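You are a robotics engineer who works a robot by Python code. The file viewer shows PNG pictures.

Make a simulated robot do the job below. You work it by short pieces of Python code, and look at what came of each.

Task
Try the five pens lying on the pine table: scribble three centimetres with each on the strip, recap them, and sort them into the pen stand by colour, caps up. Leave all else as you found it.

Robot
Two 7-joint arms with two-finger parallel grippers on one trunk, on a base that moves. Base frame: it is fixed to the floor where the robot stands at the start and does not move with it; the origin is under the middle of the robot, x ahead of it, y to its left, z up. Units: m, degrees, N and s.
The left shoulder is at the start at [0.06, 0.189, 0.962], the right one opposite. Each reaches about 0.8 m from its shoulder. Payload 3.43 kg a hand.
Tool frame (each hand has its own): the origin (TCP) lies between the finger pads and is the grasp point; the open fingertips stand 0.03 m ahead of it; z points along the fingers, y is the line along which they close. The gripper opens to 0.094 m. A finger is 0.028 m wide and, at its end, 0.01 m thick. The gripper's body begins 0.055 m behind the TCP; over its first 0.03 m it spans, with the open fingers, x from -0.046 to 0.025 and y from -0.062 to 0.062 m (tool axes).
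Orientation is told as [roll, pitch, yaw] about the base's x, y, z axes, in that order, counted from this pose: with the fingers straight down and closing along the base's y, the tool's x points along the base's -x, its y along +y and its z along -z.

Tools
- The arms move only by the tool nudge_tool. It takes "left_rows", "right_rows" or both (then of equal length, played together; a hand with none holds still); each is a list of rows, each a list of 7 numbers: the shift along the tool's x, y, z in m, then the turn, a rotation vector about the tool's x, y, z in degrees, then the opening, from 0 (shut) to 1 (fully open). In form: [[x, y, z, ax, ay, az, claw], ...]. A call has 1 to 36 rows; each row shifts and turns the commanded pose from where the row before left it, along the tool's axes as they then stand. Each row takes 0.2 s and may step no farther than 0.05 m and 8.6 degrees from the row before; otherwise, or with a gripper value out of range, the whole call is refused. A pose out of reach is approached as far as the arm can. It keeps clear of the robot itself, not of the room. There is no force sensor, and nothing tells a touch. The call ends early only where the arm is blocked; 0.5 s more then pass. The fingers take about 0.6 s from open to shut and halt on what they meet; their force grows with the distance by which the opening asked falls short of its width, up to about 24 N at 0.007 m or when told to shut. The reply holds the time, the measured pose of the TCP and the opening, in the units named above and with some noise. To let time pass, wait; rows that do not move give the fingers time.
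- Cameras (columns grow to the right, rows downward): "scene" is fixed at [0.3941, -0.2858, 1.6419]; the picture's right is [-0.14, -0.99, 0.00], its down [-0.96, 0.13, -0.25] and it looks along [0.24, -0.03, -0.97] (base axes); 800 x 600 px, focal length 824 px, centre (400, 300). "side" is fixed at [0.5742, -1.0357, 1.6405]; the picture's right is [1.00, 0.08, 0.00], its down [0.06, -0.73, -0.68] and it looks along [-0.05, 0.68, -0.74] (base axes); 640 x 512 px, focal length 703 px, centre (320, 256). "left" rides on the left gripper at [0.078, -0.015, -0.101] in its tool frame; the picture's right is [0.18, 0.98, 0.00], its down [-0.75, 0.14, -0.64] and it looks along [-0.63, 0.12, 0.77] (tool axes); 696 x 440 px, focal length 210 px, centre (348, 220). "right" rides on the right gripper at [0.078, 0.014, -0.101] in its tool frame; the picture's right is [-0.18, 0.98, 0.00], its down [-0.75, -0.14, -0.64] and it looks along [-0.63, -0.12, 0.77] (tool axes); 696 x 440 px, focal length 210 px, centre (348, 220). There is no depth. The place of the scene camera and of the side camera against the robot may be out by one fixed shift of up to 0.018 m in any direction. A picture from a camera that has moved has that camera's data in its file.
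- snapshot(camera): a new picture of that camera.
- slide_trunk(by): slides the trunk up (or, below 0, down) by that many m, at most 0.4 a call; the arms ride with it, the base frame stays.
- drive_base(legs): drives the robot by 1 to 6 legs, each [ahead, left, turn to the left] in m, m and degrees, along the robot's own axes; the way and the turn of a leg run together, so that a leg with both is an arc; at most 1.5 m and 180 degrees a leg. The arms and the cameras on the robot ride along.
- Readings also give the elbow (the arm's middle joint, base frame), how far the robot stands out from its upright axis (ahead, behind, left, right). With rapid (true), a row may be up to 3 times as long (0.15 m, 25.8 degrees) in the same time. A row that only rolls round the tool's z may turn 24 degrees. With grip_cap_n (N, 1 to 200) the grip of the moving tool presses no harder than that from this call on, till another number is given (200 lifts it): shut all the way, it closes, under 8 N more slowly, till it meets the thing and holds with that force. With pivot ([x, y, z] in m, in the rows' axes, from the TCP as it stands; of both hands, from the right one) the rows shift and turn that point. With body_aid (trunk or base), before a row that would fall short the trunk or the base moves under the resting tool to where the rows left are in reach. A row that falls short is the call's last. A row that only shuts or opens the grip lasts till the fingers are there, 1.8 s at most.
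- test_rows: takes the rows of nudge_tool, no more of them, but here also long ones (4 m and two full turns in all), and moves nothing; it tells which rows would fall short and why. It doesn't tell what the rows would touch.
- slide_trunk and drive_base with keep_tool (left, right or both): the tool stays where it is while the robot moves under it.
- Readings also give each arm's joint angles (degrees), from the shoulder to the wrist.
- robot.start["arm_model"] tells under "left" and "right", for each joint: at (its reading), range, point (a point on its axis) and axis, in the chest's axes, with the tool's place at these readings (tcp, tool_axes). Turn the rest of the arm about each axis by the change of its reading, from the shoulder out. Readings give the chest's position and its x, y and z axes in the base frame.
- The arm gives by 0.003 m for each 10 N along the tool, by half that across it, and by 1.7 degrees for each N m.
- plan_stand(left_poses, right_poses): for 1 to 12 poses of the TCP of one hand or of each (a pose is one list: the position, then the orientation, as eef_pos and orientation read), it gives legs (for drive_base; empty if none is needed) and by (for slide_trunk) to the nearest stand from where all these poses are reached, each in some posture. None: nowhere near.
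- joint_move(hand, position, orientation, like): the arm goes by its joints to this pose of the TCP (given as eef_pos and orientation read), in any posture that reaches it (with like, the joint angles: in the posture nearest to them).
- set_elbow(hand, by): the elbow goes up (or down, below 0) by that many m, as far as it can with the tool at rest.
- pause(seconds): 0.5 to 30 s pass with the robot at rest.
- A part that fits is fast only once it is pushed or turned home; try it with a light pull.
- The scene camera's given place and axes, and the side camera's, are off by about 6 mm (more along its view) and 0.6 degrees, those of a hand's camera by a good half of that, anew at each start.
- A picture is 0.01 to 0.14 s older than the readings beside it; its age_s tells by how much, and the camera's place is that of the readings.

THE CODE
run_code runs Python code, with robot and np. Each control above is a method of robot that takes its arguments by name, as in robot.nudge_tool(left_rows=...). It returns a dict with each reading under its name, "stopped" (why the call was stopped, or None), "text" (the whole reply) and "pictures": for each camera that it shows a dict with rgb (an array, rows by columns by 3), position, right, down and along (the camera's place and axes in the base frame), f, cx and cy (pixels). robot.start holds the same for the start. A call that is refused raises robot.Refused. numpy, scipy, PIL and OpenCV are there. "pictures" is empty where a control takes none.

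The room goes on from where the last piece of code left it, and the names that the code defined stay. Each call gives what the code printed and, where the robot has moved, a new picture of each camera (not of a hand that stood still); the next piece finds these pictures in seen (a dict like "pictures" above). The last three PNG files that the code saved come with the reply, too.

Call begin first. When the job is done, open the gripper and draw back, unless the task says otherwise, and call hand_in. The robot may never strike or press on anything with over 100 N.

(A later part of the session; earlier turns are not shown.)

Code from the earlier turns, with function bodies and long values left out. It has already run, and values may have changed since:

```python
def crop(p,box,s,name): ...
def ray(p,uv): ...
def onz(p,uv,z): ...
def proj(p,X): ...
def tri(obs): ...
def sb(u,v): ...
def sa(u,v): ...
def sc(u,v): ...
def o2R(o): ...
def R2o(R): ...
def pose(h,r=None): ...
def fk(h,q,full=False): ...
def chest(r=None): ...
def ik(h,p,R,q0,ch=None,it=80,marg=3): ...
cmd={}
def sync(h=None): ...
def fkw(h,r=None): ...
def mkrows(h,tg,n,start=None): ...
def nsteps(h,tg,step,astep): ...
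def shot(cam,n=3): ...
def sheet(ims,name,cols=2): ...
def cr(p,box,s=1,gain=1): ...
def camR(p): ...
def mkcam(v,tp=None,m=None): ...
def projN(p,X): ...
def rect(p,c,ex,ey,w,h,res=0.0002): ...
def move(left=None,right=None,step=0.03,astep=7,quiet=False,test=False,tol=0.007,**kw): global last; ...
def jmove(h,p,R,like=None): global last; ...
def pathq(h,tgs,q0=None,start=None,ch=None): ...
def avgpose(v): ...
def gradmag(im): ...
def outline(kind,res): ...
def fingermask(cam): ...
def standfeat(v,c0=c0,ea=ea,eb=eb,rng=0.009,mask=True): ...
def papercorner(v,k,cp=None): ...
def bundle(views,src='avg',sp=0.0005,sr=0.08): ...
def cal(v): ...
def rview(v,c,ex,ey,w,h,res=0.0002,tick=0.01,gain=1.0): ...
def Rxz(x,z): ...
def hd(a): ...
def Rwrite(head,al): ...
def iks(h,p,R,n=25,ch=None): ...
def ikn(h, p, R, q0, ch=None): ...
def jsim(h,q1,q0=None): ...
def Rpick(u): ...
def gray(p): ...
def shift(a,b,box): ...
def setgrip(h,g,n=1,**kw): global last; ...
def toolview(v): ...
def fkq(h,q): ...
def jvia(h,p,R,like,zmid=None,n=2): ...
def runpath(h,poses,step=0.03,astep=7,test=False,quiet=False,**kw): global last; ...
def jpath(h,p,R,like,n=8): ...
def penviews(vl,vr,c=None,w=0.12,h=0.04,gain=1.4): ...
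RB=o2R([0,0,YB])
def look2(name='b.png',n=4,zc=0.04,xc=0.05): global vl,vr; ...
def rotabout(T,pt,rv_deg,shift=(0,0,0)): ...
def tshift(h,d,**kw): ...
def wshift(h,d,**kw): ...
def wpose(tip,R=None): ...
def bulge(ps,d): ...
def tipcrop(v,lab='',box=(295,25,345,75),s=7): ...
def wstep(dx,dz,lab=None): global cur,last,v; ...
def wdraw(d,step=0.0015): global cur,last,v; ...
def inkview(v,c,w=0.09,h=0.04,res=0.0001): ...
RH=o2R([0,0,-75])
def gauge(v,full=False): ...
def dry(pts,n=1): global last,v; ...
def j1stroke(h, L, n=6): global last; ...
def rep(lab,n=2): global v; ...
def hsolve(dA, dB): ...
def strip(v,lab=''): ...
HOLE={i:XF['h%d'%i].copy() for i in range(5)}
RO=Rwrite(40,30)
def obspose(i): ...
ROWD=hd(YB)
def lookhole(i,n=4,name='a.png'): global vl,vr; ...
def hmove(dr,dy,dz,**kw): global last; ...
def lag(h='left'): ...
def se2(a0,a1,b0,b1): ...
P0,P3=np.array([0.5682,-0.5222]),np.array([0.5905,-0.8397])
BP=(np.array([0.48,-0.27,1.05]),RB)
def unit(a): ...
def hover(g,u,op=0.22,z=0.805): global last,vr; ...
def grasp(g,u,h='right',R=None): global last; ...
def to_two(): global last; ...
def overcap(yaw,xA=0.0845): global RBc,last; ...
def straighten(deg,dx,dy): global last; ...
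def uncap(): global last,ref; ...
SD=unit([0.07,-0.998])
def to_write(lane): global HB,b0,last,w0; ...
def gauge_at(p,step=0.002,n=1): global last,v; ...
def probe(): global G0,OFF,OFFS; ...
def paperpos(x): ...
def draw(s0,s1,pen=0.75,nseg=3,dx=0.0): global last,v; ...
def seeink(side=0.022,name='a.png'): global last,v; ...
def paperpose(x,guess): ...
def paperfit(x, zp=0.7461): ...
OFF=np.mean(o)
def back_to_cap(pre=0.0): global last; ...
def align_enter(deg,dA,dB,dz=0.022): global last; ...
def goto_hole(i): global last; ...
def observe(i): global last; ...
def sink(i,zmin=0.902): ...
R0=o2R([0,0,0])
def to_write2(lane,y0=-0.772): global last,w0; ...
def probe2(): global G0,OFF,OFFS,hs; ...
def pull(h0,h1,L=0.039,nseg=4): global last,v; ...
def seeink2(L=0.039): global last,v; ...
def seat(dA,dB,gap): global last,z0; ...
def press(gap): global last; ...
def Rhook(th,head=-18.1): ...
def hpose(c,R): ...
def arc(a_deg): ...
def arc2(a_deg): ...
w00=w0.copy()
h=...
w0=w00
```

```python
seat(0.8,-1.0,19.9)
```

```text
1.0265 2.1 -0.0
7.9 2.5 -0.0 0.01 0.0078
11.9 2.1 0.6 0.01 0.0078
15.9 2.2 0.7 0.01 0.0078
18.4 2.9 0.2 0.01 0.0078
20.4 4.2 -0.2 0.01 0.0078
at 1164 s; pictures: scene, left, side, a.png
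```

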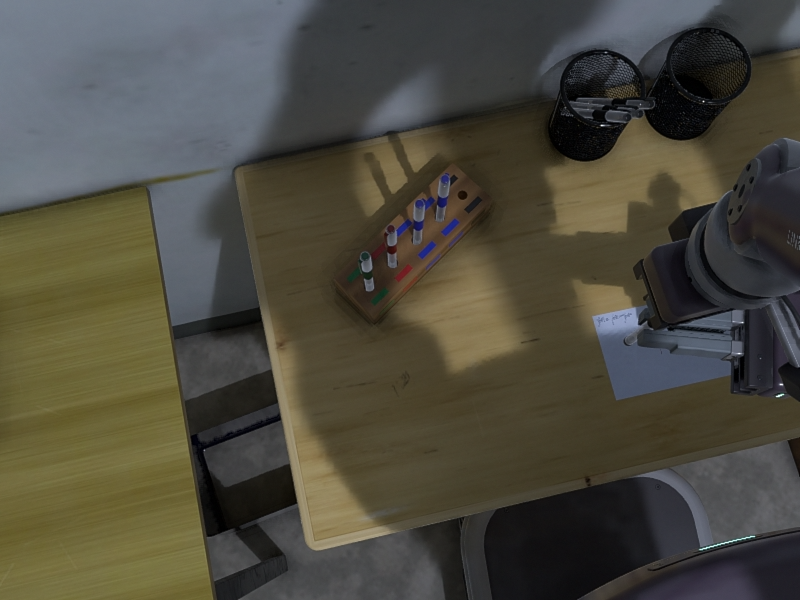

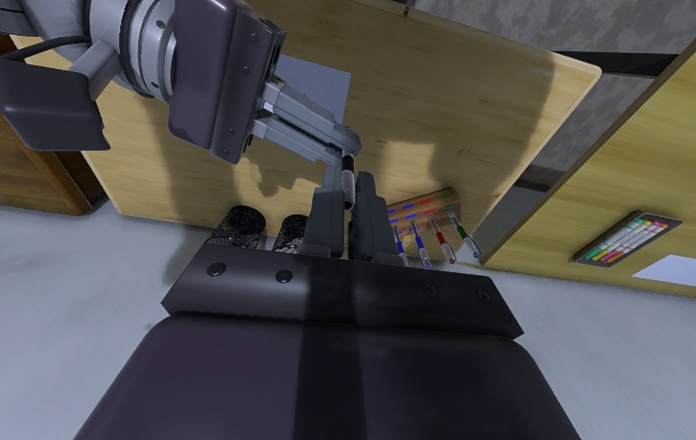

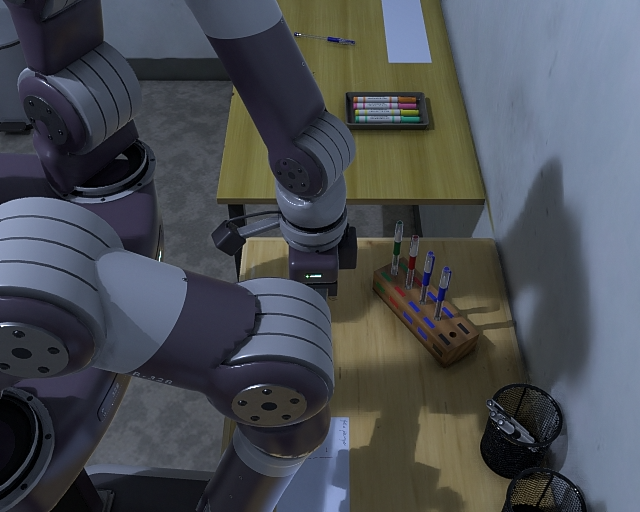

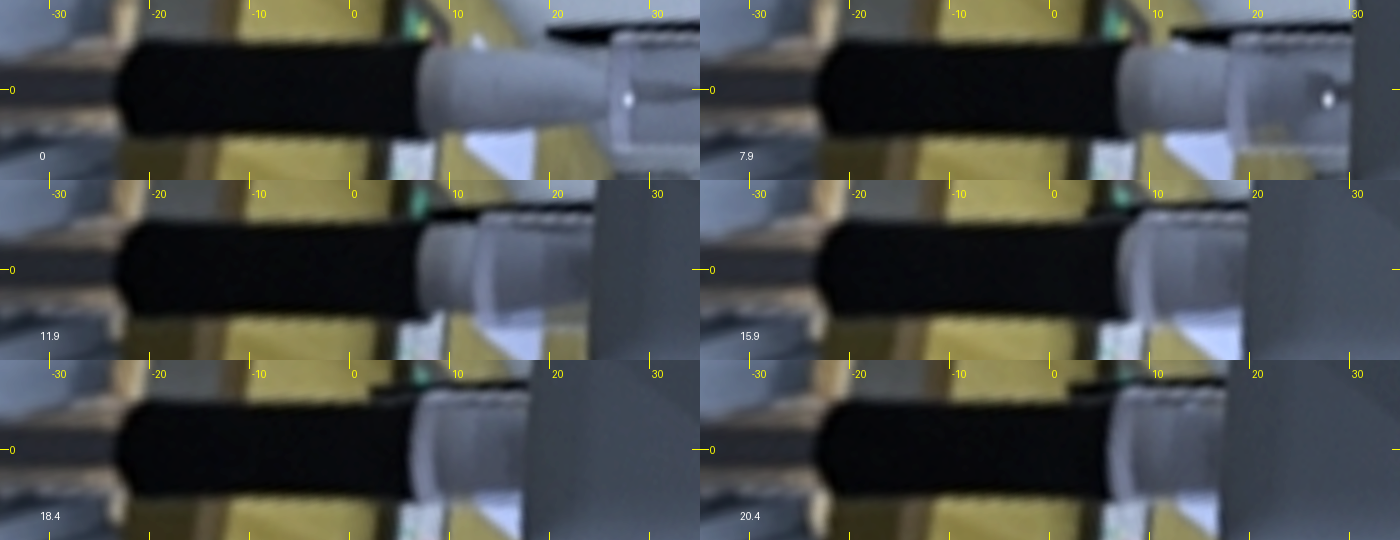

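```python
press(17.5)
```

```text
20.0 3.8 -0.2 0.01 0.0078
22.0 5.0 -0.6 0.01 0.0078
24.0 5.7 -1.9 0.01 0.0078
18.0 2.5 0.2 0.01 0.0078
14.8 0.9 1.2 0.01 0.0078
17.5 2.5 0.7 0.01 0.0078
at 1170 s; pictures: scene, side, a.png
```

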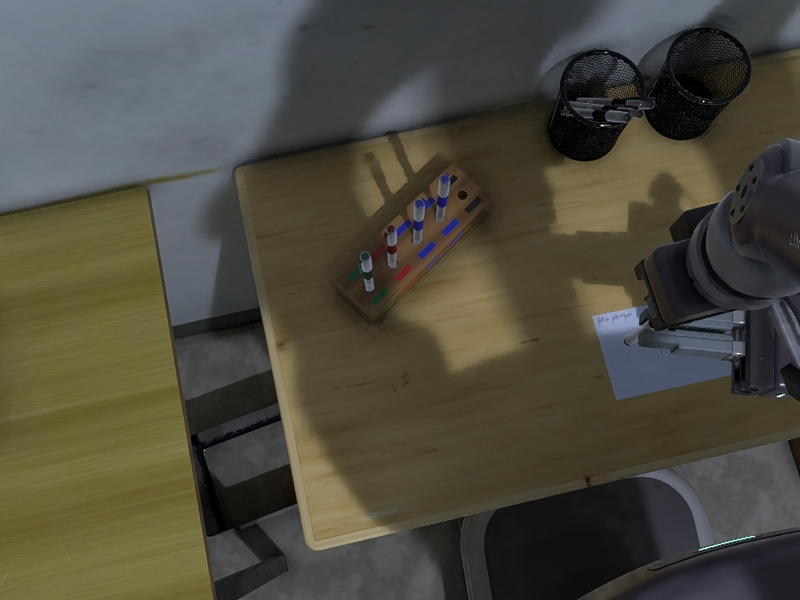

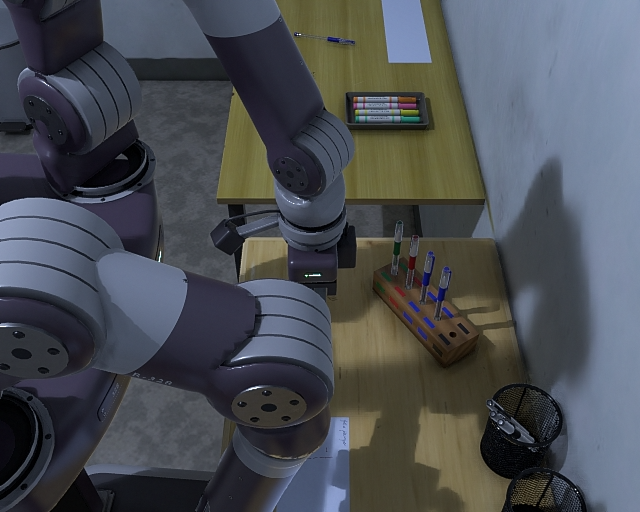

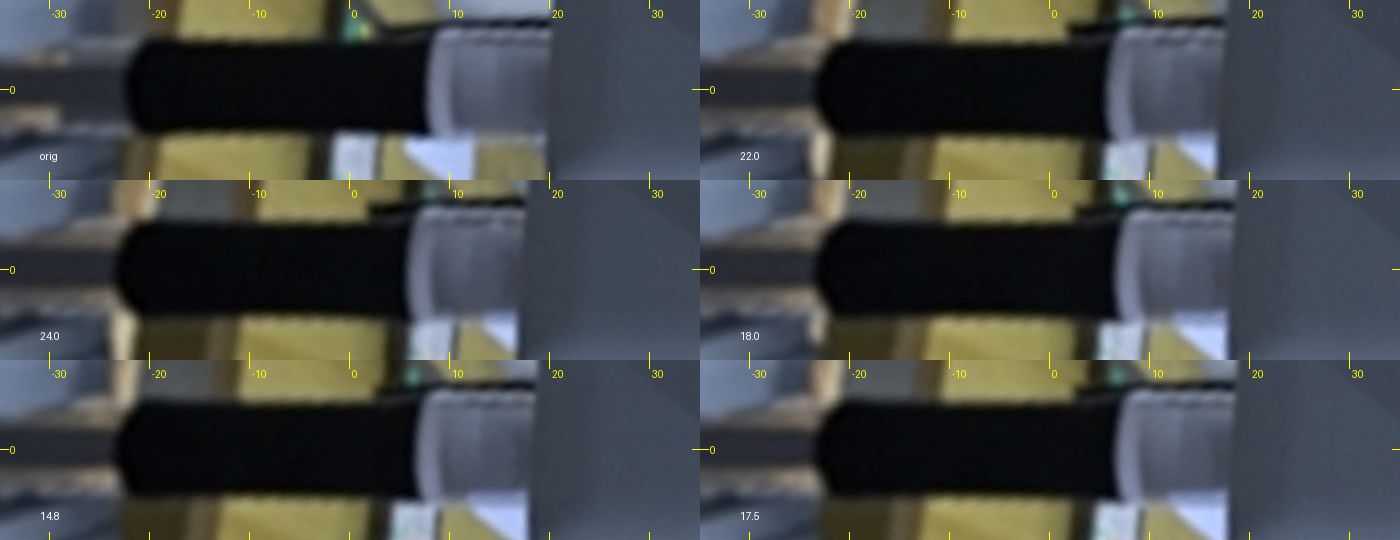

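```python
print(setgrip('right',0.3)); last=robot.pause(seconds=0.5)
tshift('right',[0,0,-0.05],step=0.015,quiet=True); print(last['left_grip_width'])
p=HOLE[4]-0.09*hd(37.3); move(left=([p[0],p[1],1.02],RB),quiet=True); move(left=([*HOLE[4][:2],1.0],RB))
observe(4)
```

```text
0.028
0.01
left [ 0.7165 -0.4012  1.0004] err [ 2.6 -1.3  0.4] [0.1 0.1 0.2] w 0.01 q [ -1  32  25  73   0  49 -51] cz 1.1673
right [ 0.519  -0.5792  0.9255] err [-1.2  1.6  1.2] [-0.1 -0.3 -0.2] w 0.028 q [ -2   8  81  79 -94 -60  13] cz 1.1605
right [ 0.6552 -0.4482  0.8723] err [-1.2 -0.1  0.3] [0.1 0.3 0.2] w 0.0746 q [-37  28  80  52  -4 -40   2] cz 1.1636
left [ 0.7132 -0.4002  0.9508] err [-0.7 -0.3  1.1] [-0.1  0.   0.1] w 0.01 q [ -1  37  27  73   0  43 -51] cz 1.1636
at 1188 s; pictures: scene, right, left, side, a.png
```

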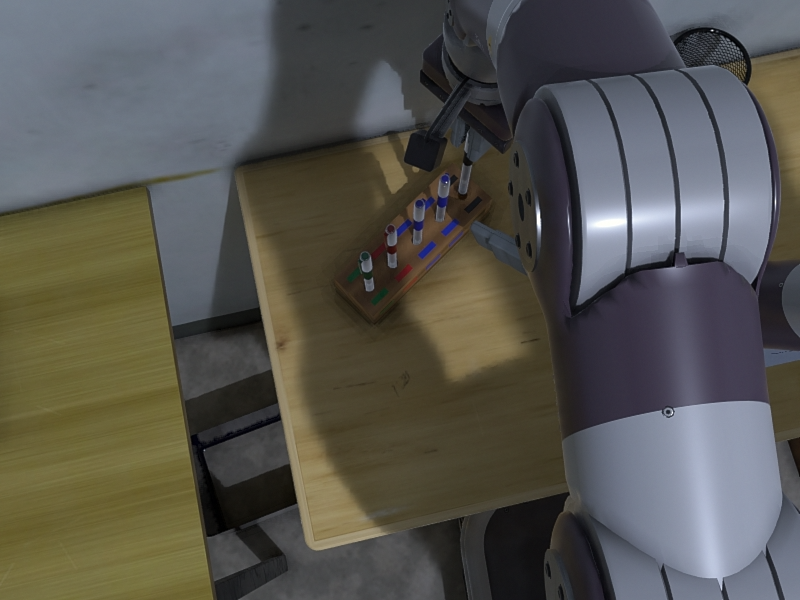

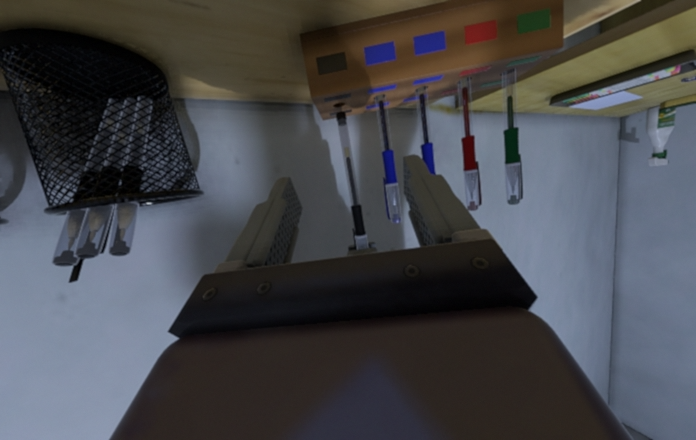

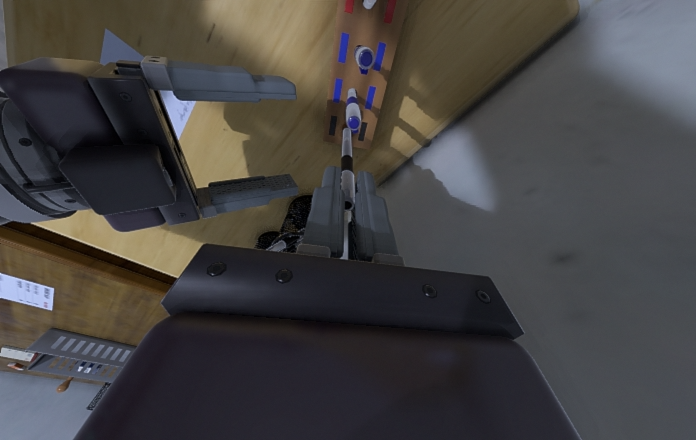

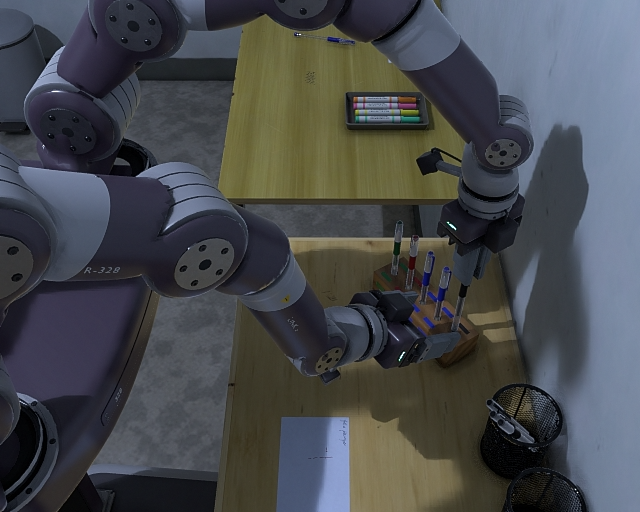

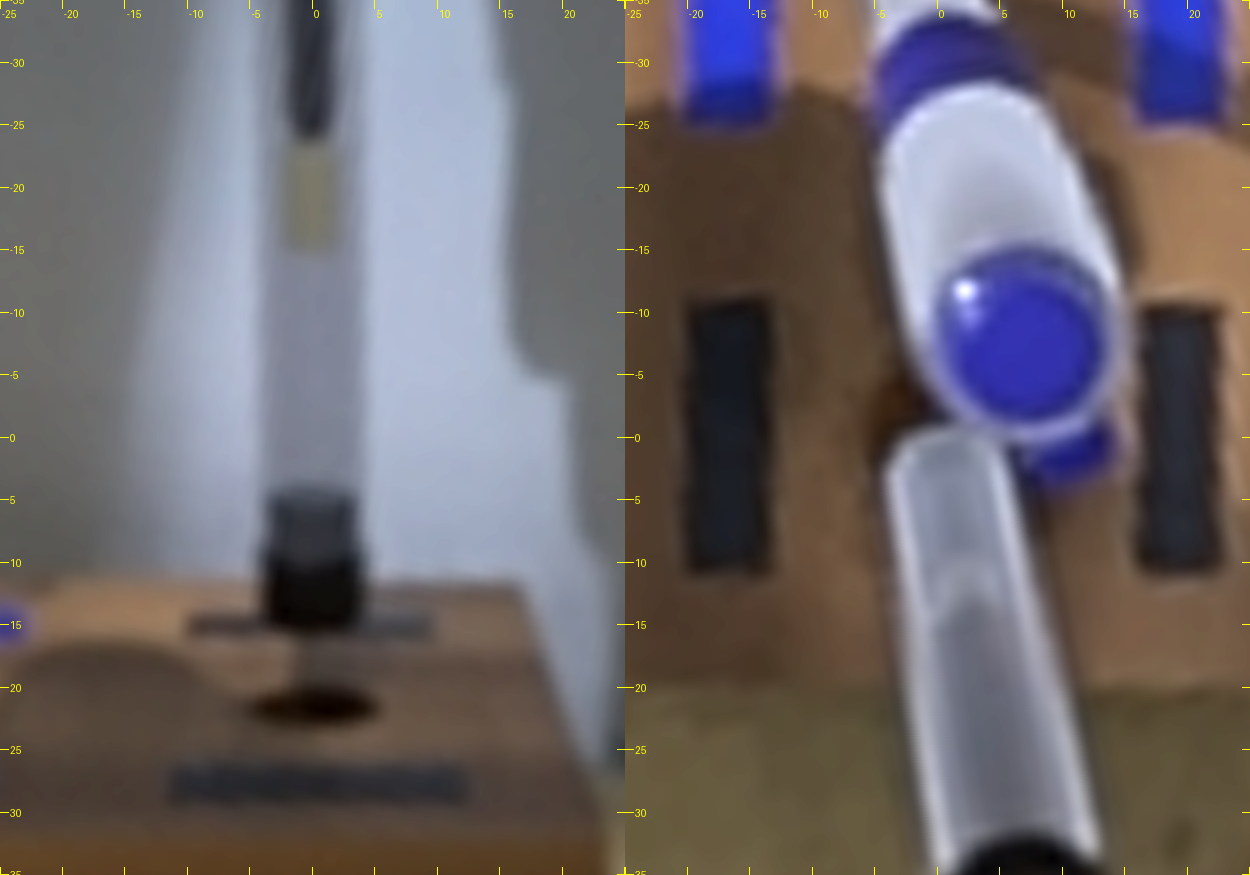

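```python
hmove(0.0,-0.8,-4.0); lookhole(4)
```

```text
B z 0.9457 fk err [ 0.3 -0.3  2.6] w 0.01
at 1190 s; pictures: scene, left, side, a.png
```

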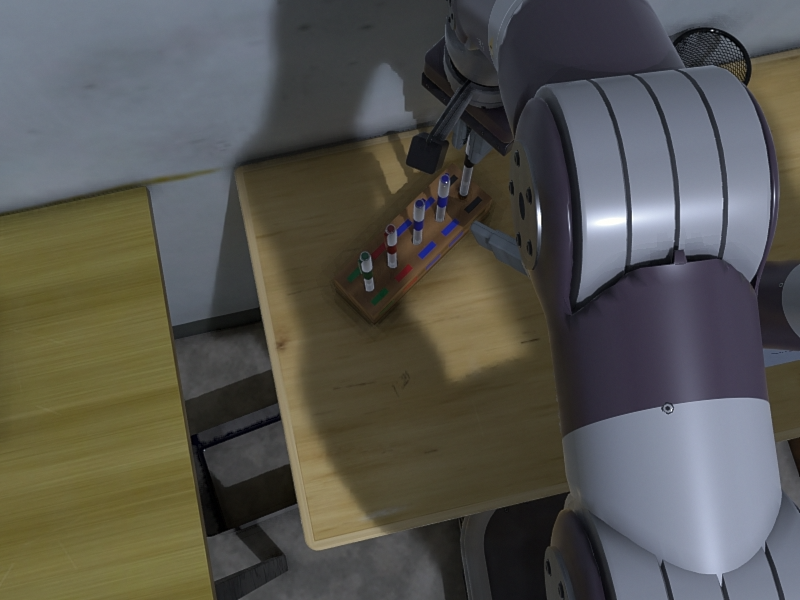

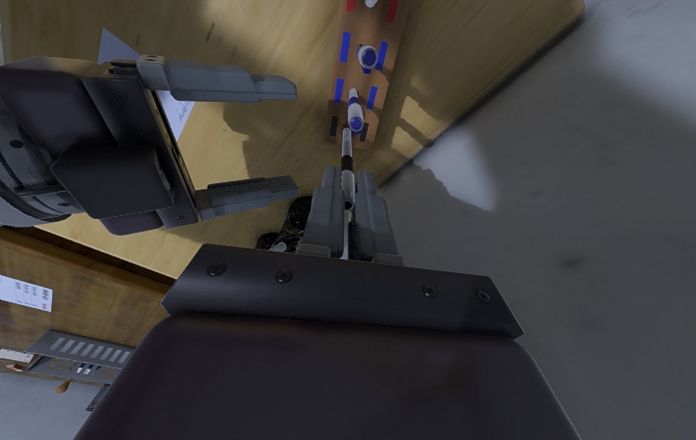

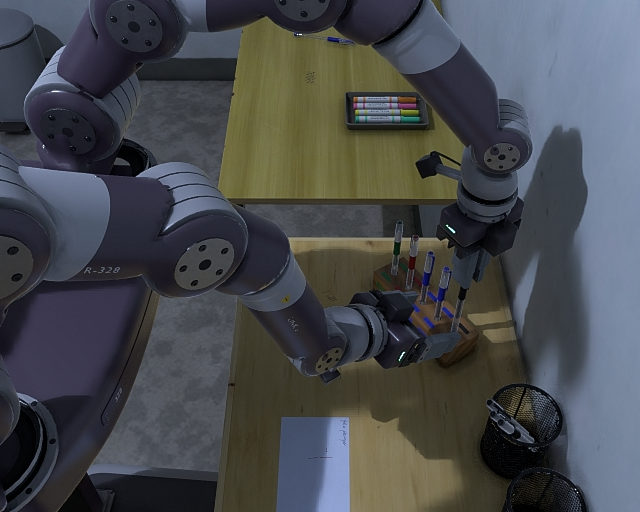

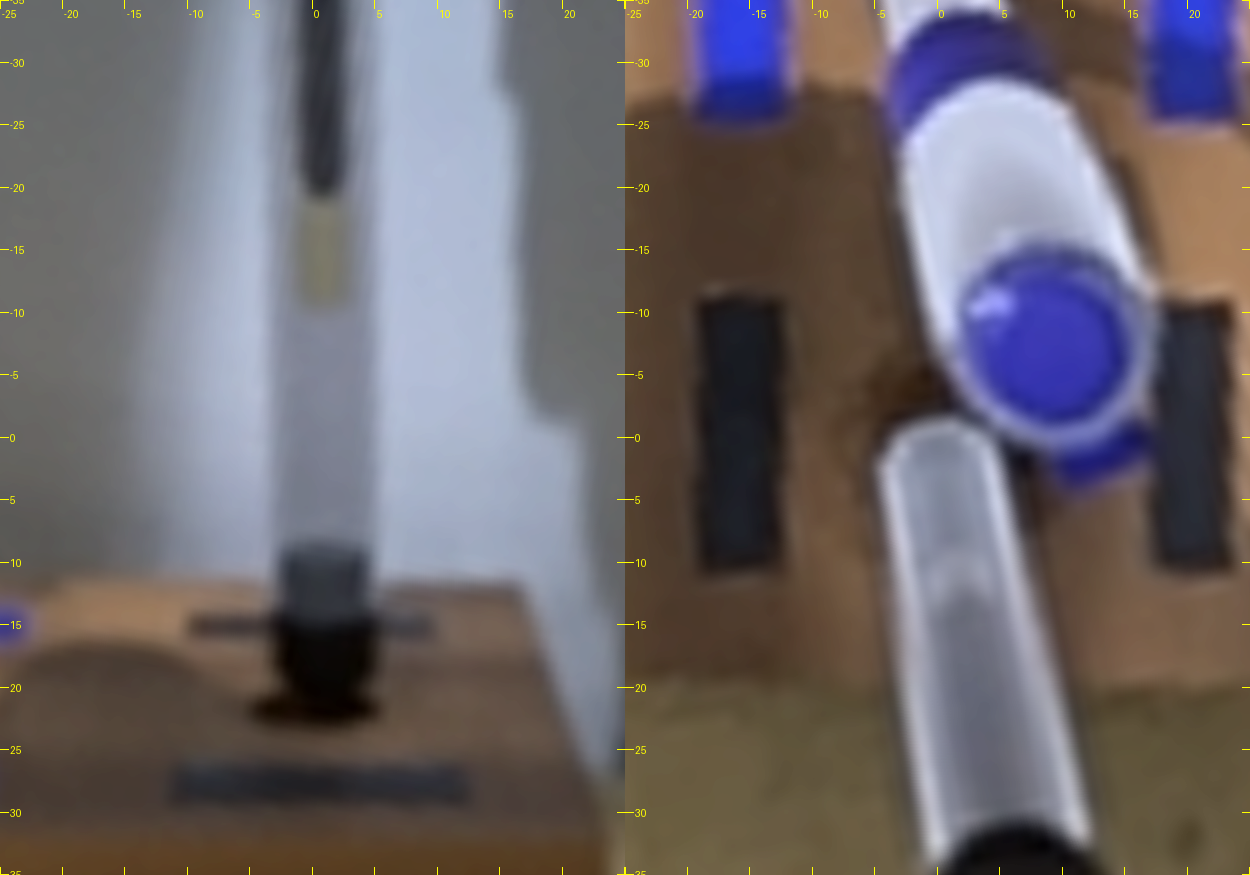

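```python
hmove(-0.6,0.1,-1.0); hmove(0,0,-3)
while lag()<3.9 and cmd['left'][0][2]>0.904: hmove(0,0,-3 if cmd['left'][0][2]>0.909 else -2)
lookhole(4)
```

```text
B z 0.9447 fk err [-0.3 -0.   2.2] w 0.01
B z 0.9417 fk err [-0.1 -0.   2.9] w 0.01
B z 0.9387 fk err [-0.3 -0.   2.8] w 0.01
B z 0.9357 fk err [-0.9 -0.   2.5] w 0.01
B z 0.9327 fk err [ 0.6 -0.1  3.3] w 0.01
B z 0.9297 fk err [ 0.5 -0.1  3.6] w 0.01
B z 0.9267 fk err [-0.6 -0.1  2.5] w 0.01
B z 0.9237 fk err [-0.4 -0.1  2.8] w 0.01
B z 0.9207 fk err [-0.5 -0.1  3.1] w 0.01
B z 0.9177 fk err [ 0.4 -0.1  2.5] w 0.01
B z 0.9147 fk err [-0.  -0.1  2.3] w 0.01
B z 0.9117 fk err [ 0.  -0.1  2.1] w 0.01
B z 0.9087 fk err [-0.6 -0.9  1.6] w 0.01
B z 0.9067 fk err [-0.3 -0.1  2.5] w 0.01
B z 0.9047 fk err [-0.4  0.4  3.3] w 0.01
B z 0.9027 fk err [ 0.4 -0.3  5.3] w 0.01
at 1206 s; pictures: scene, left, side, a.png
```

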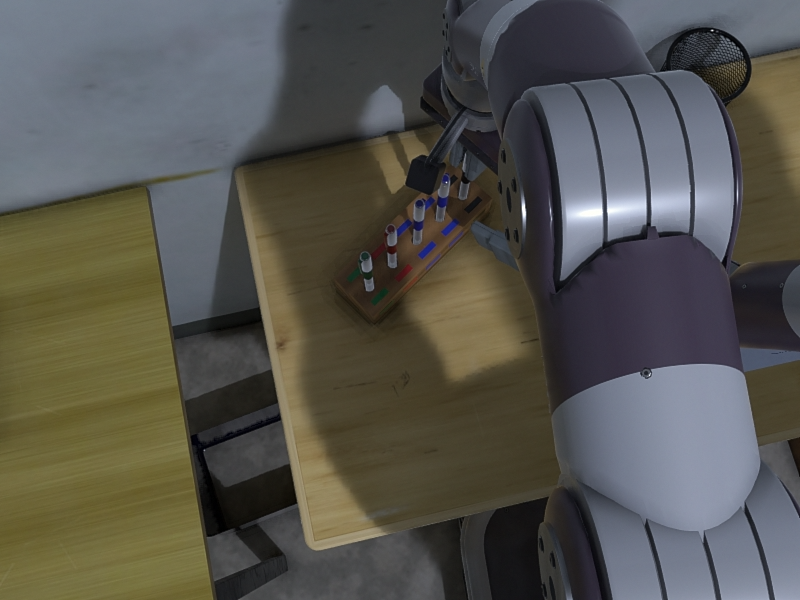

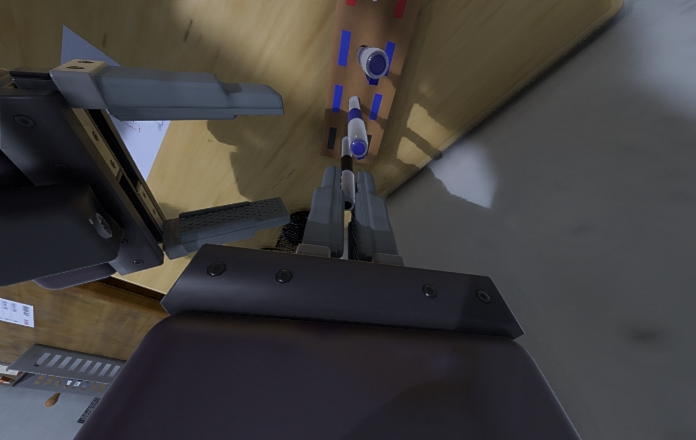

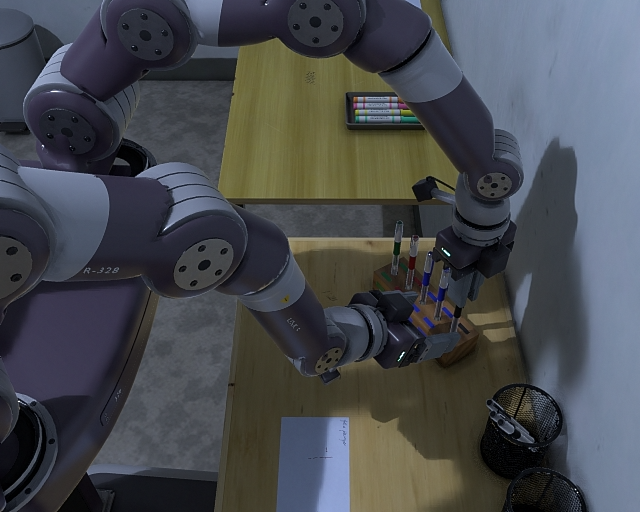

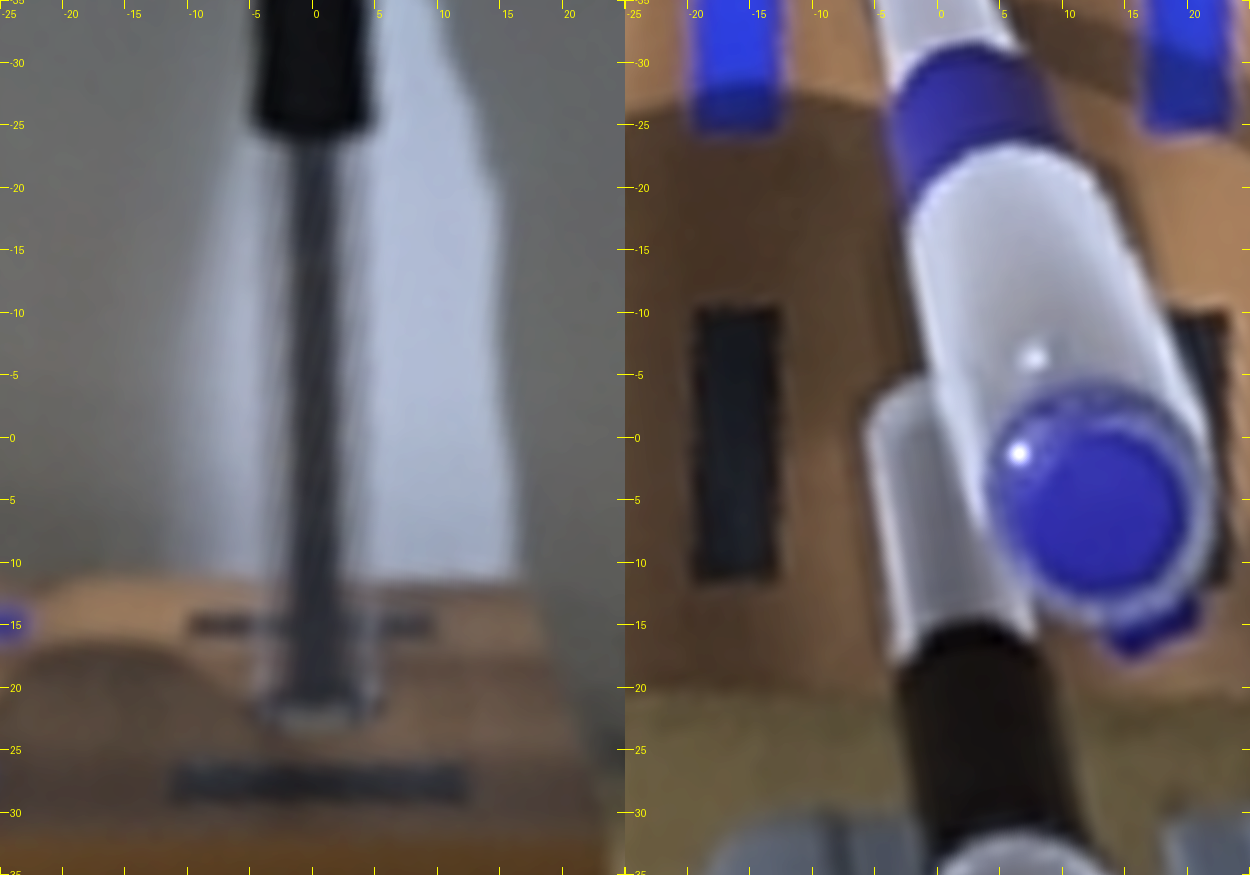

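```python
hmove(0,0,3.0); print(setgrip('left',0.28)); last=robot.pause(seconds=0.5)
wshift('left',[0,0,0.07],step=0.01,quiet=True)
move(left=([0.62,-0.33,1.04],RB),quiet=True); move(left=BP,quiet=True)
tshift('right',[0,0,-0.04],quiet=True)
p=np.array([*HOLE[2][:2],0.885])-0.12*hd(40); move(right=(p,RO,1.0)); last=robot.pause(seconds=1.0)
vr=cal(shot('right',5))
rview(vr,HOLE[2]+[0,0,0.045],ROWD,[0,0,-1],0.22,0.17,0.00017,tick=0.01,gain=1.5).save('a.png')
```

```text
B z 0.9057 fk err [-0.7  0.4  2.5] w 0.01
0.0261
right [ 0.5774 -0.4176  0.8852] err [-1.   2.1  0.2] [0.1 0.2 0.2] w 0.0934 q [-51  21  83  62  13 -46  -3] cz 1.1655
at 1217 s; pictures: scene, right, left, side, a.png
```

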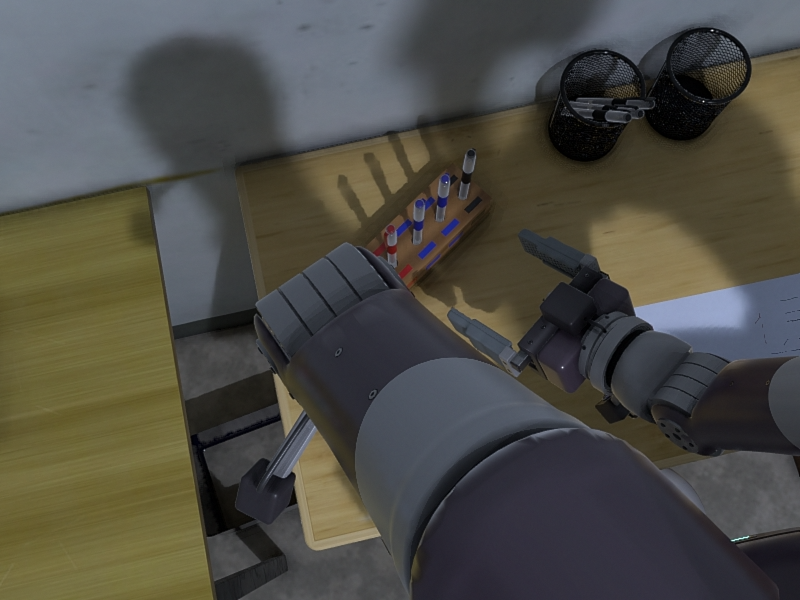

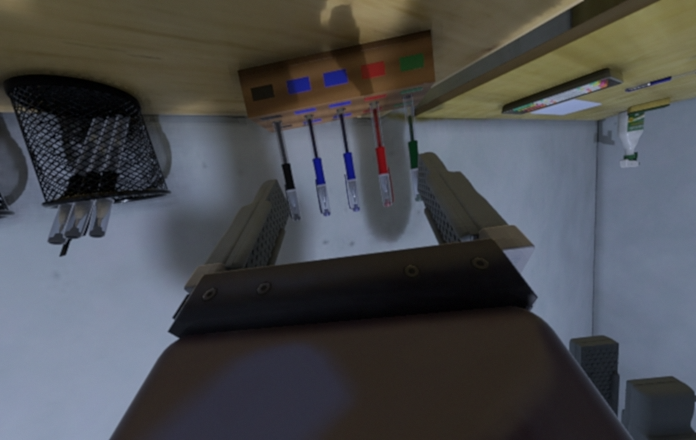

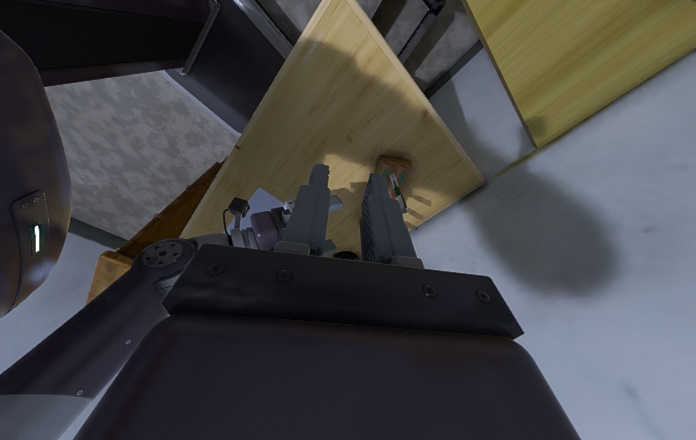

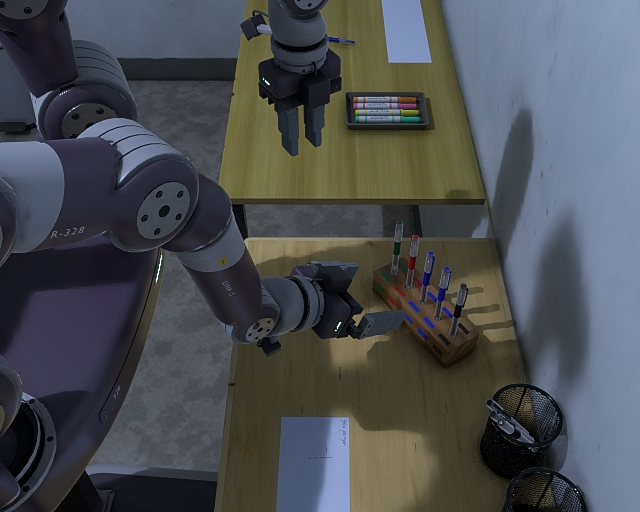

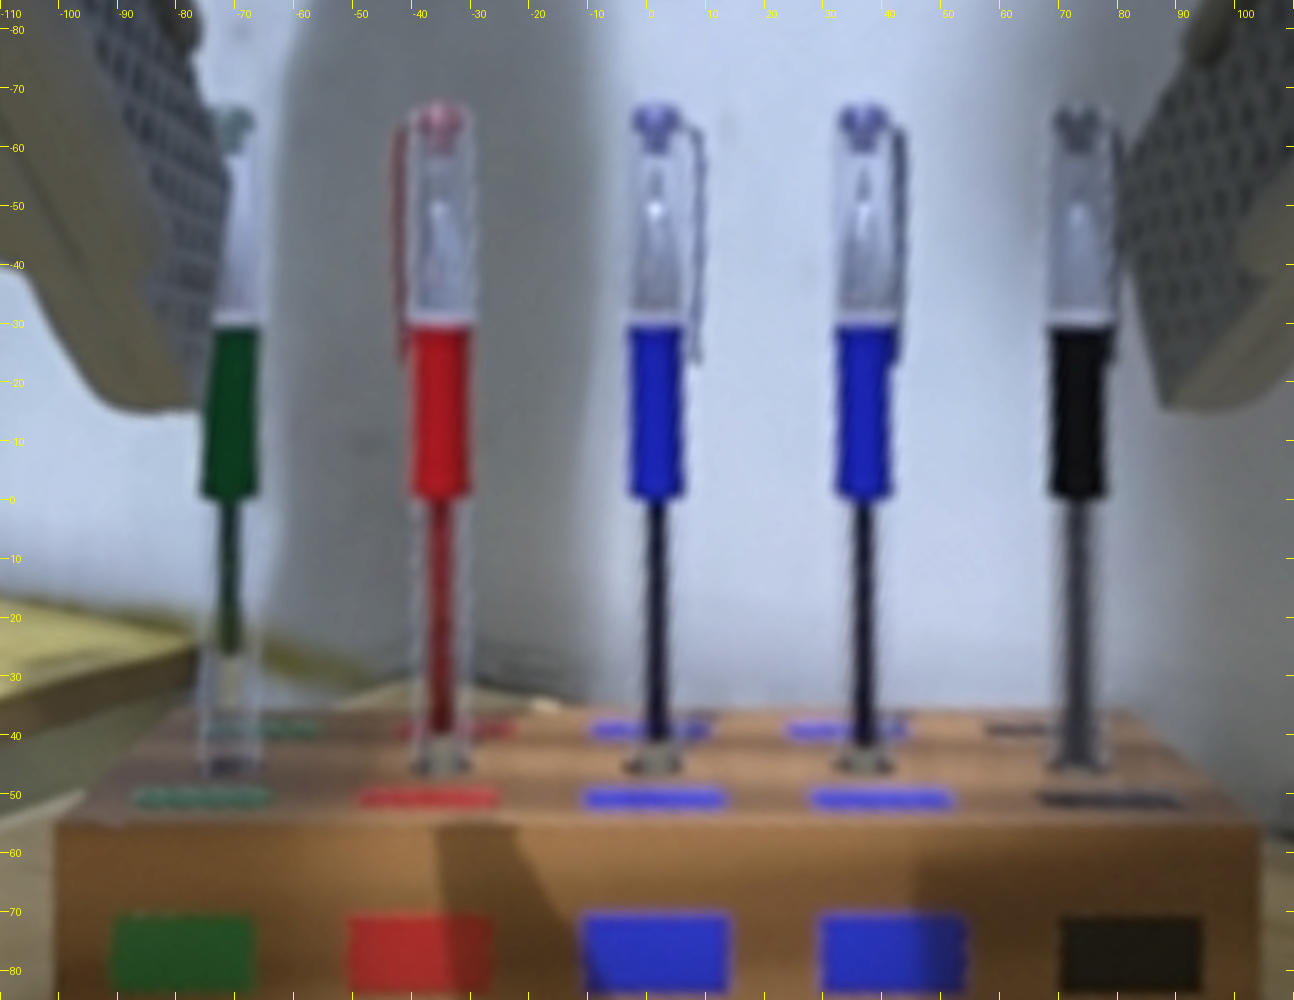

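```python
tshift('right',[0,0,-0.03],quiet=True); move(right=wpose([0.52,-0.62,0.86]),quiet=True)
jmove('right',np.array([0.52,-0.88,0.98]),o2R([0,0,-90]),[20,20,20,115,0,25,70])
move(right=([0.46,-0.97,1.05],o2R([0,0,-90]),1.0),quiet=True)
move(left=([0.53,-0.45,1.03],R0,1.0),quiet=True); move(left=([0.57,-0.66,0.93],R0)); last=robot.pause(seconds=0.5)
vl=shot('left',4); pp=paperfit(vl); print(pp,P0,P3)
rview(cal(vl),[0.55,-0.70,0.7461],[0,-1,0],[-1,0,0],0.44,0.2,0.00035,tick=0.05).save('a.png')
move(left=([0.585,-0.72,0.83],R0),quiet=True); last=robot.pause(seconds=0.5); v=shot('left',5)
rview(cal(v),[0.535,-0.735,0.7461],[0,-1,0],[-1,0,0],0.13,0.10,0.00011,tick=0.01,gain=1.6).save('b.png')
move(left=([0.56,-0.64,0.95],R0),quiet=True)
```

```text
J right [ 0.5195 -0.8802  0.98  ] err [-0.5 -0.2  0. ] [-0.  -0.1 -0.1] q [ 22   9  37 113   0  21  68] cz 1.1817 None
left [ 0.5699 -0.6607  0.934 ] err [-0.1 -0.7  4. ] [ 0.3  0.1 -0.1] w 0.0943 q [-40  29  35  81   0  35  40] cz 1.1635
[[ 0.5674 -0.5274]
 [ 0.4754 -0.533 ]] [ 0.5682 -0.5222] [ 0.5905 -0.8397]
at 1233 s; pictures: scene, right, left, side, a.png, b.png
```

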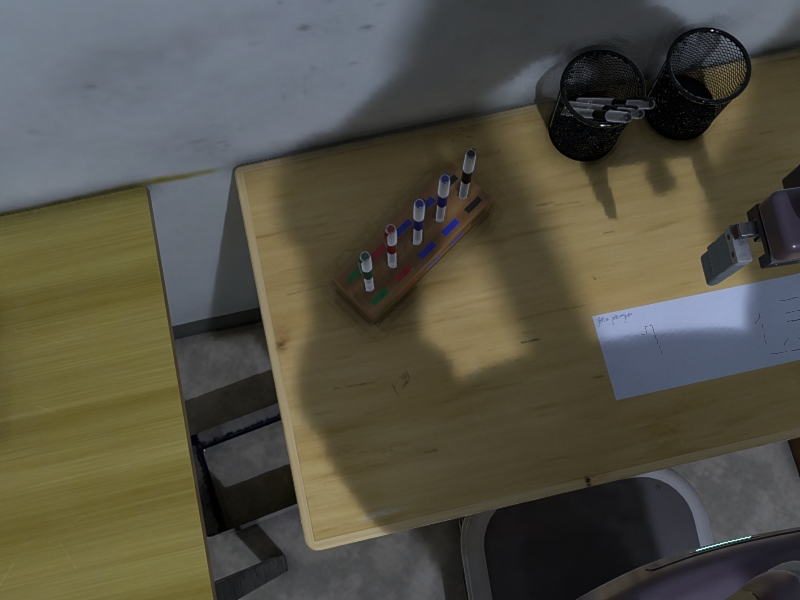

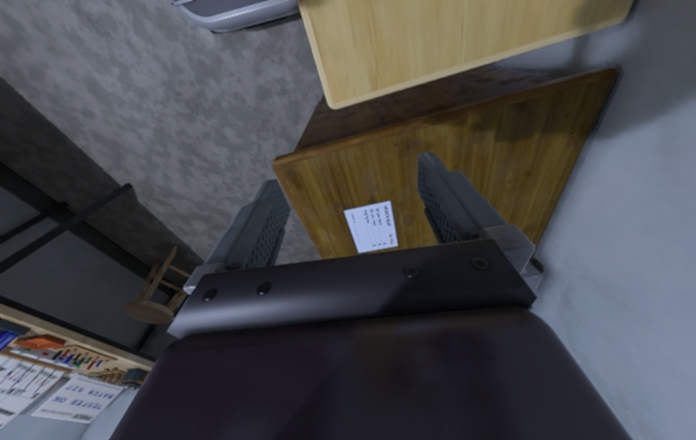

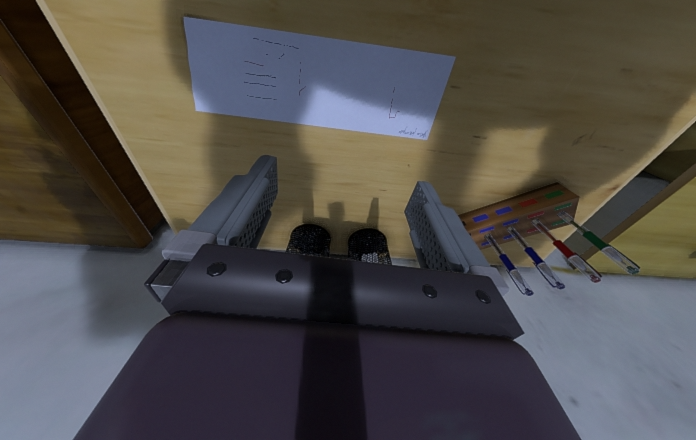

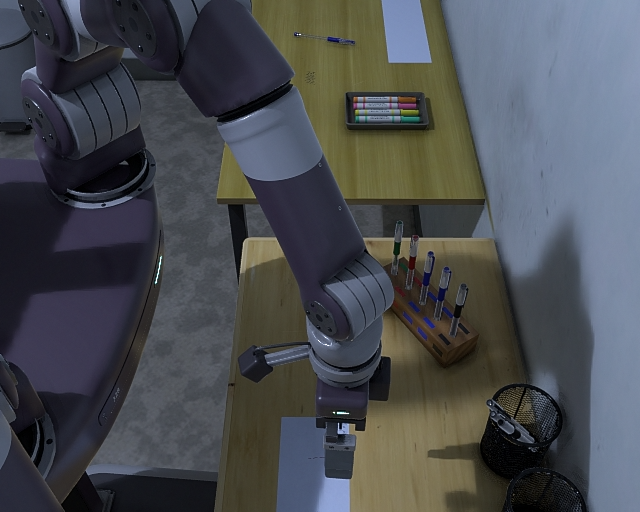

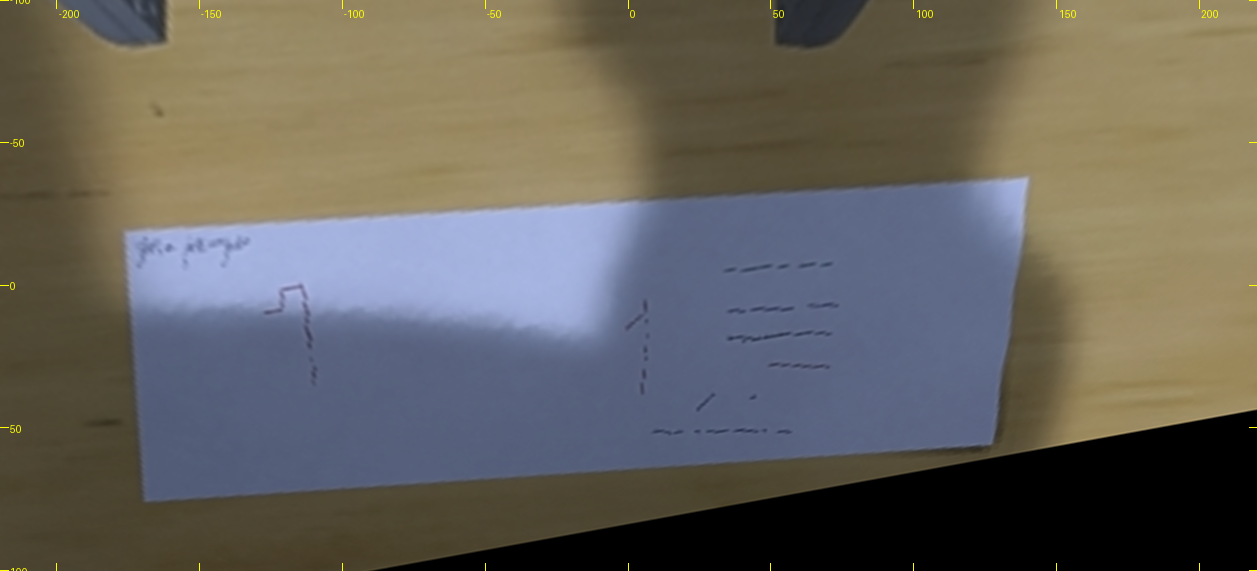

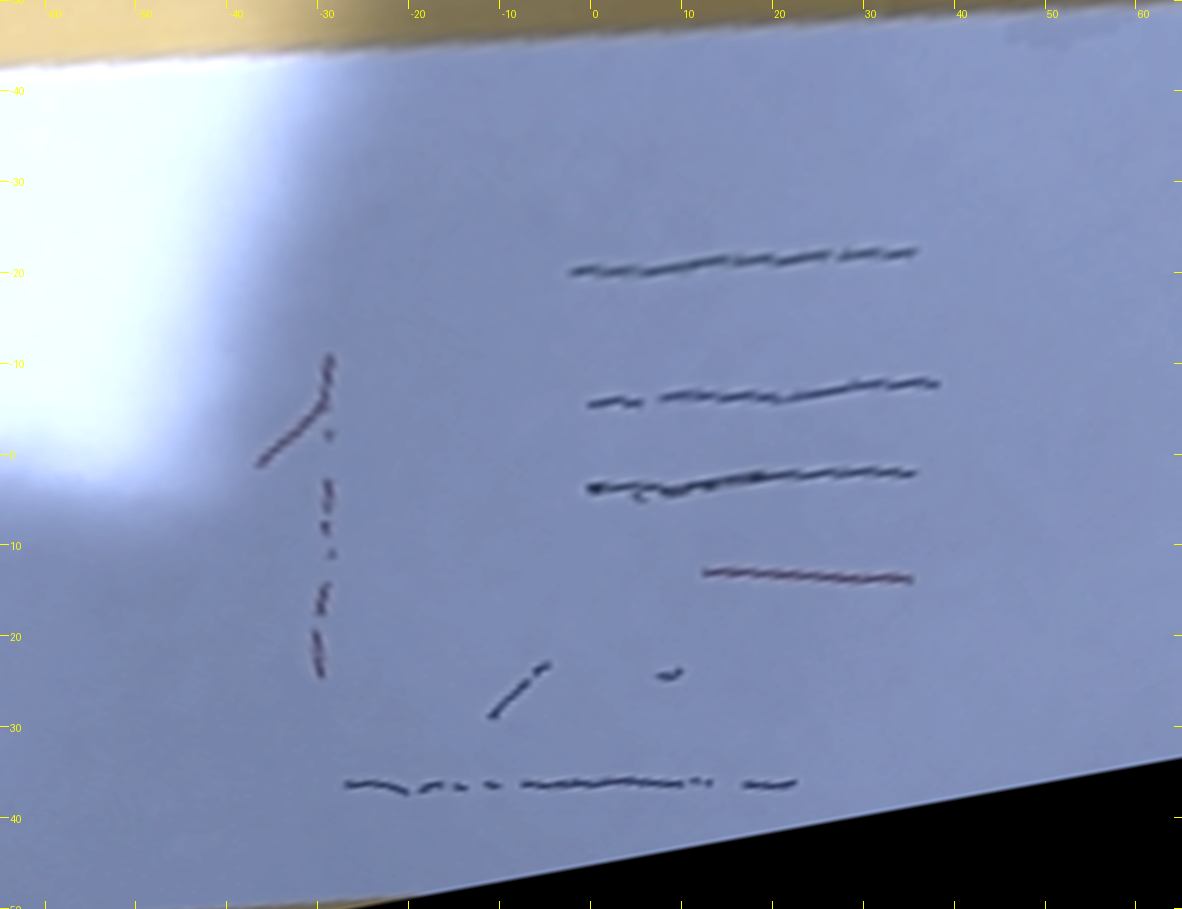

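```python
move(left=([0.50,-0.45,1.05],R0),quiet=True); move(left=([0.42,-0.12,1.08],R0,1.0))
last=robot.pause(seconds=2.0); print(last['left_grip_width'],last['right_grip_width'],pose('right')[0])
s0=robot.start['pictures']; s1=shot('scene',3); d1=shot('side',3)
sheet([cr(s0['scene'],(0,0,800,600),1,1.3),cr(s1,(0,0,800,600),1,1.3),cr(s0['side'],(0,0,640,512),1.15,1.3),cr(d1,(0,0,640,512),1.15,1.3)],'a.png')
```

```text
left [ 0.4203 -0.1202  1.0803] err [ 0.3 -0.2  0.3] [-0.1 -0.1 -0.1] w 0.0943 q [ 58   2  25 109   0  44 -58] cz 1.1737
0.0943 0.0934 [ 0.4605 -0.97    1.0499]
at 1240 s; pictures: scene, left, side, a.png
```

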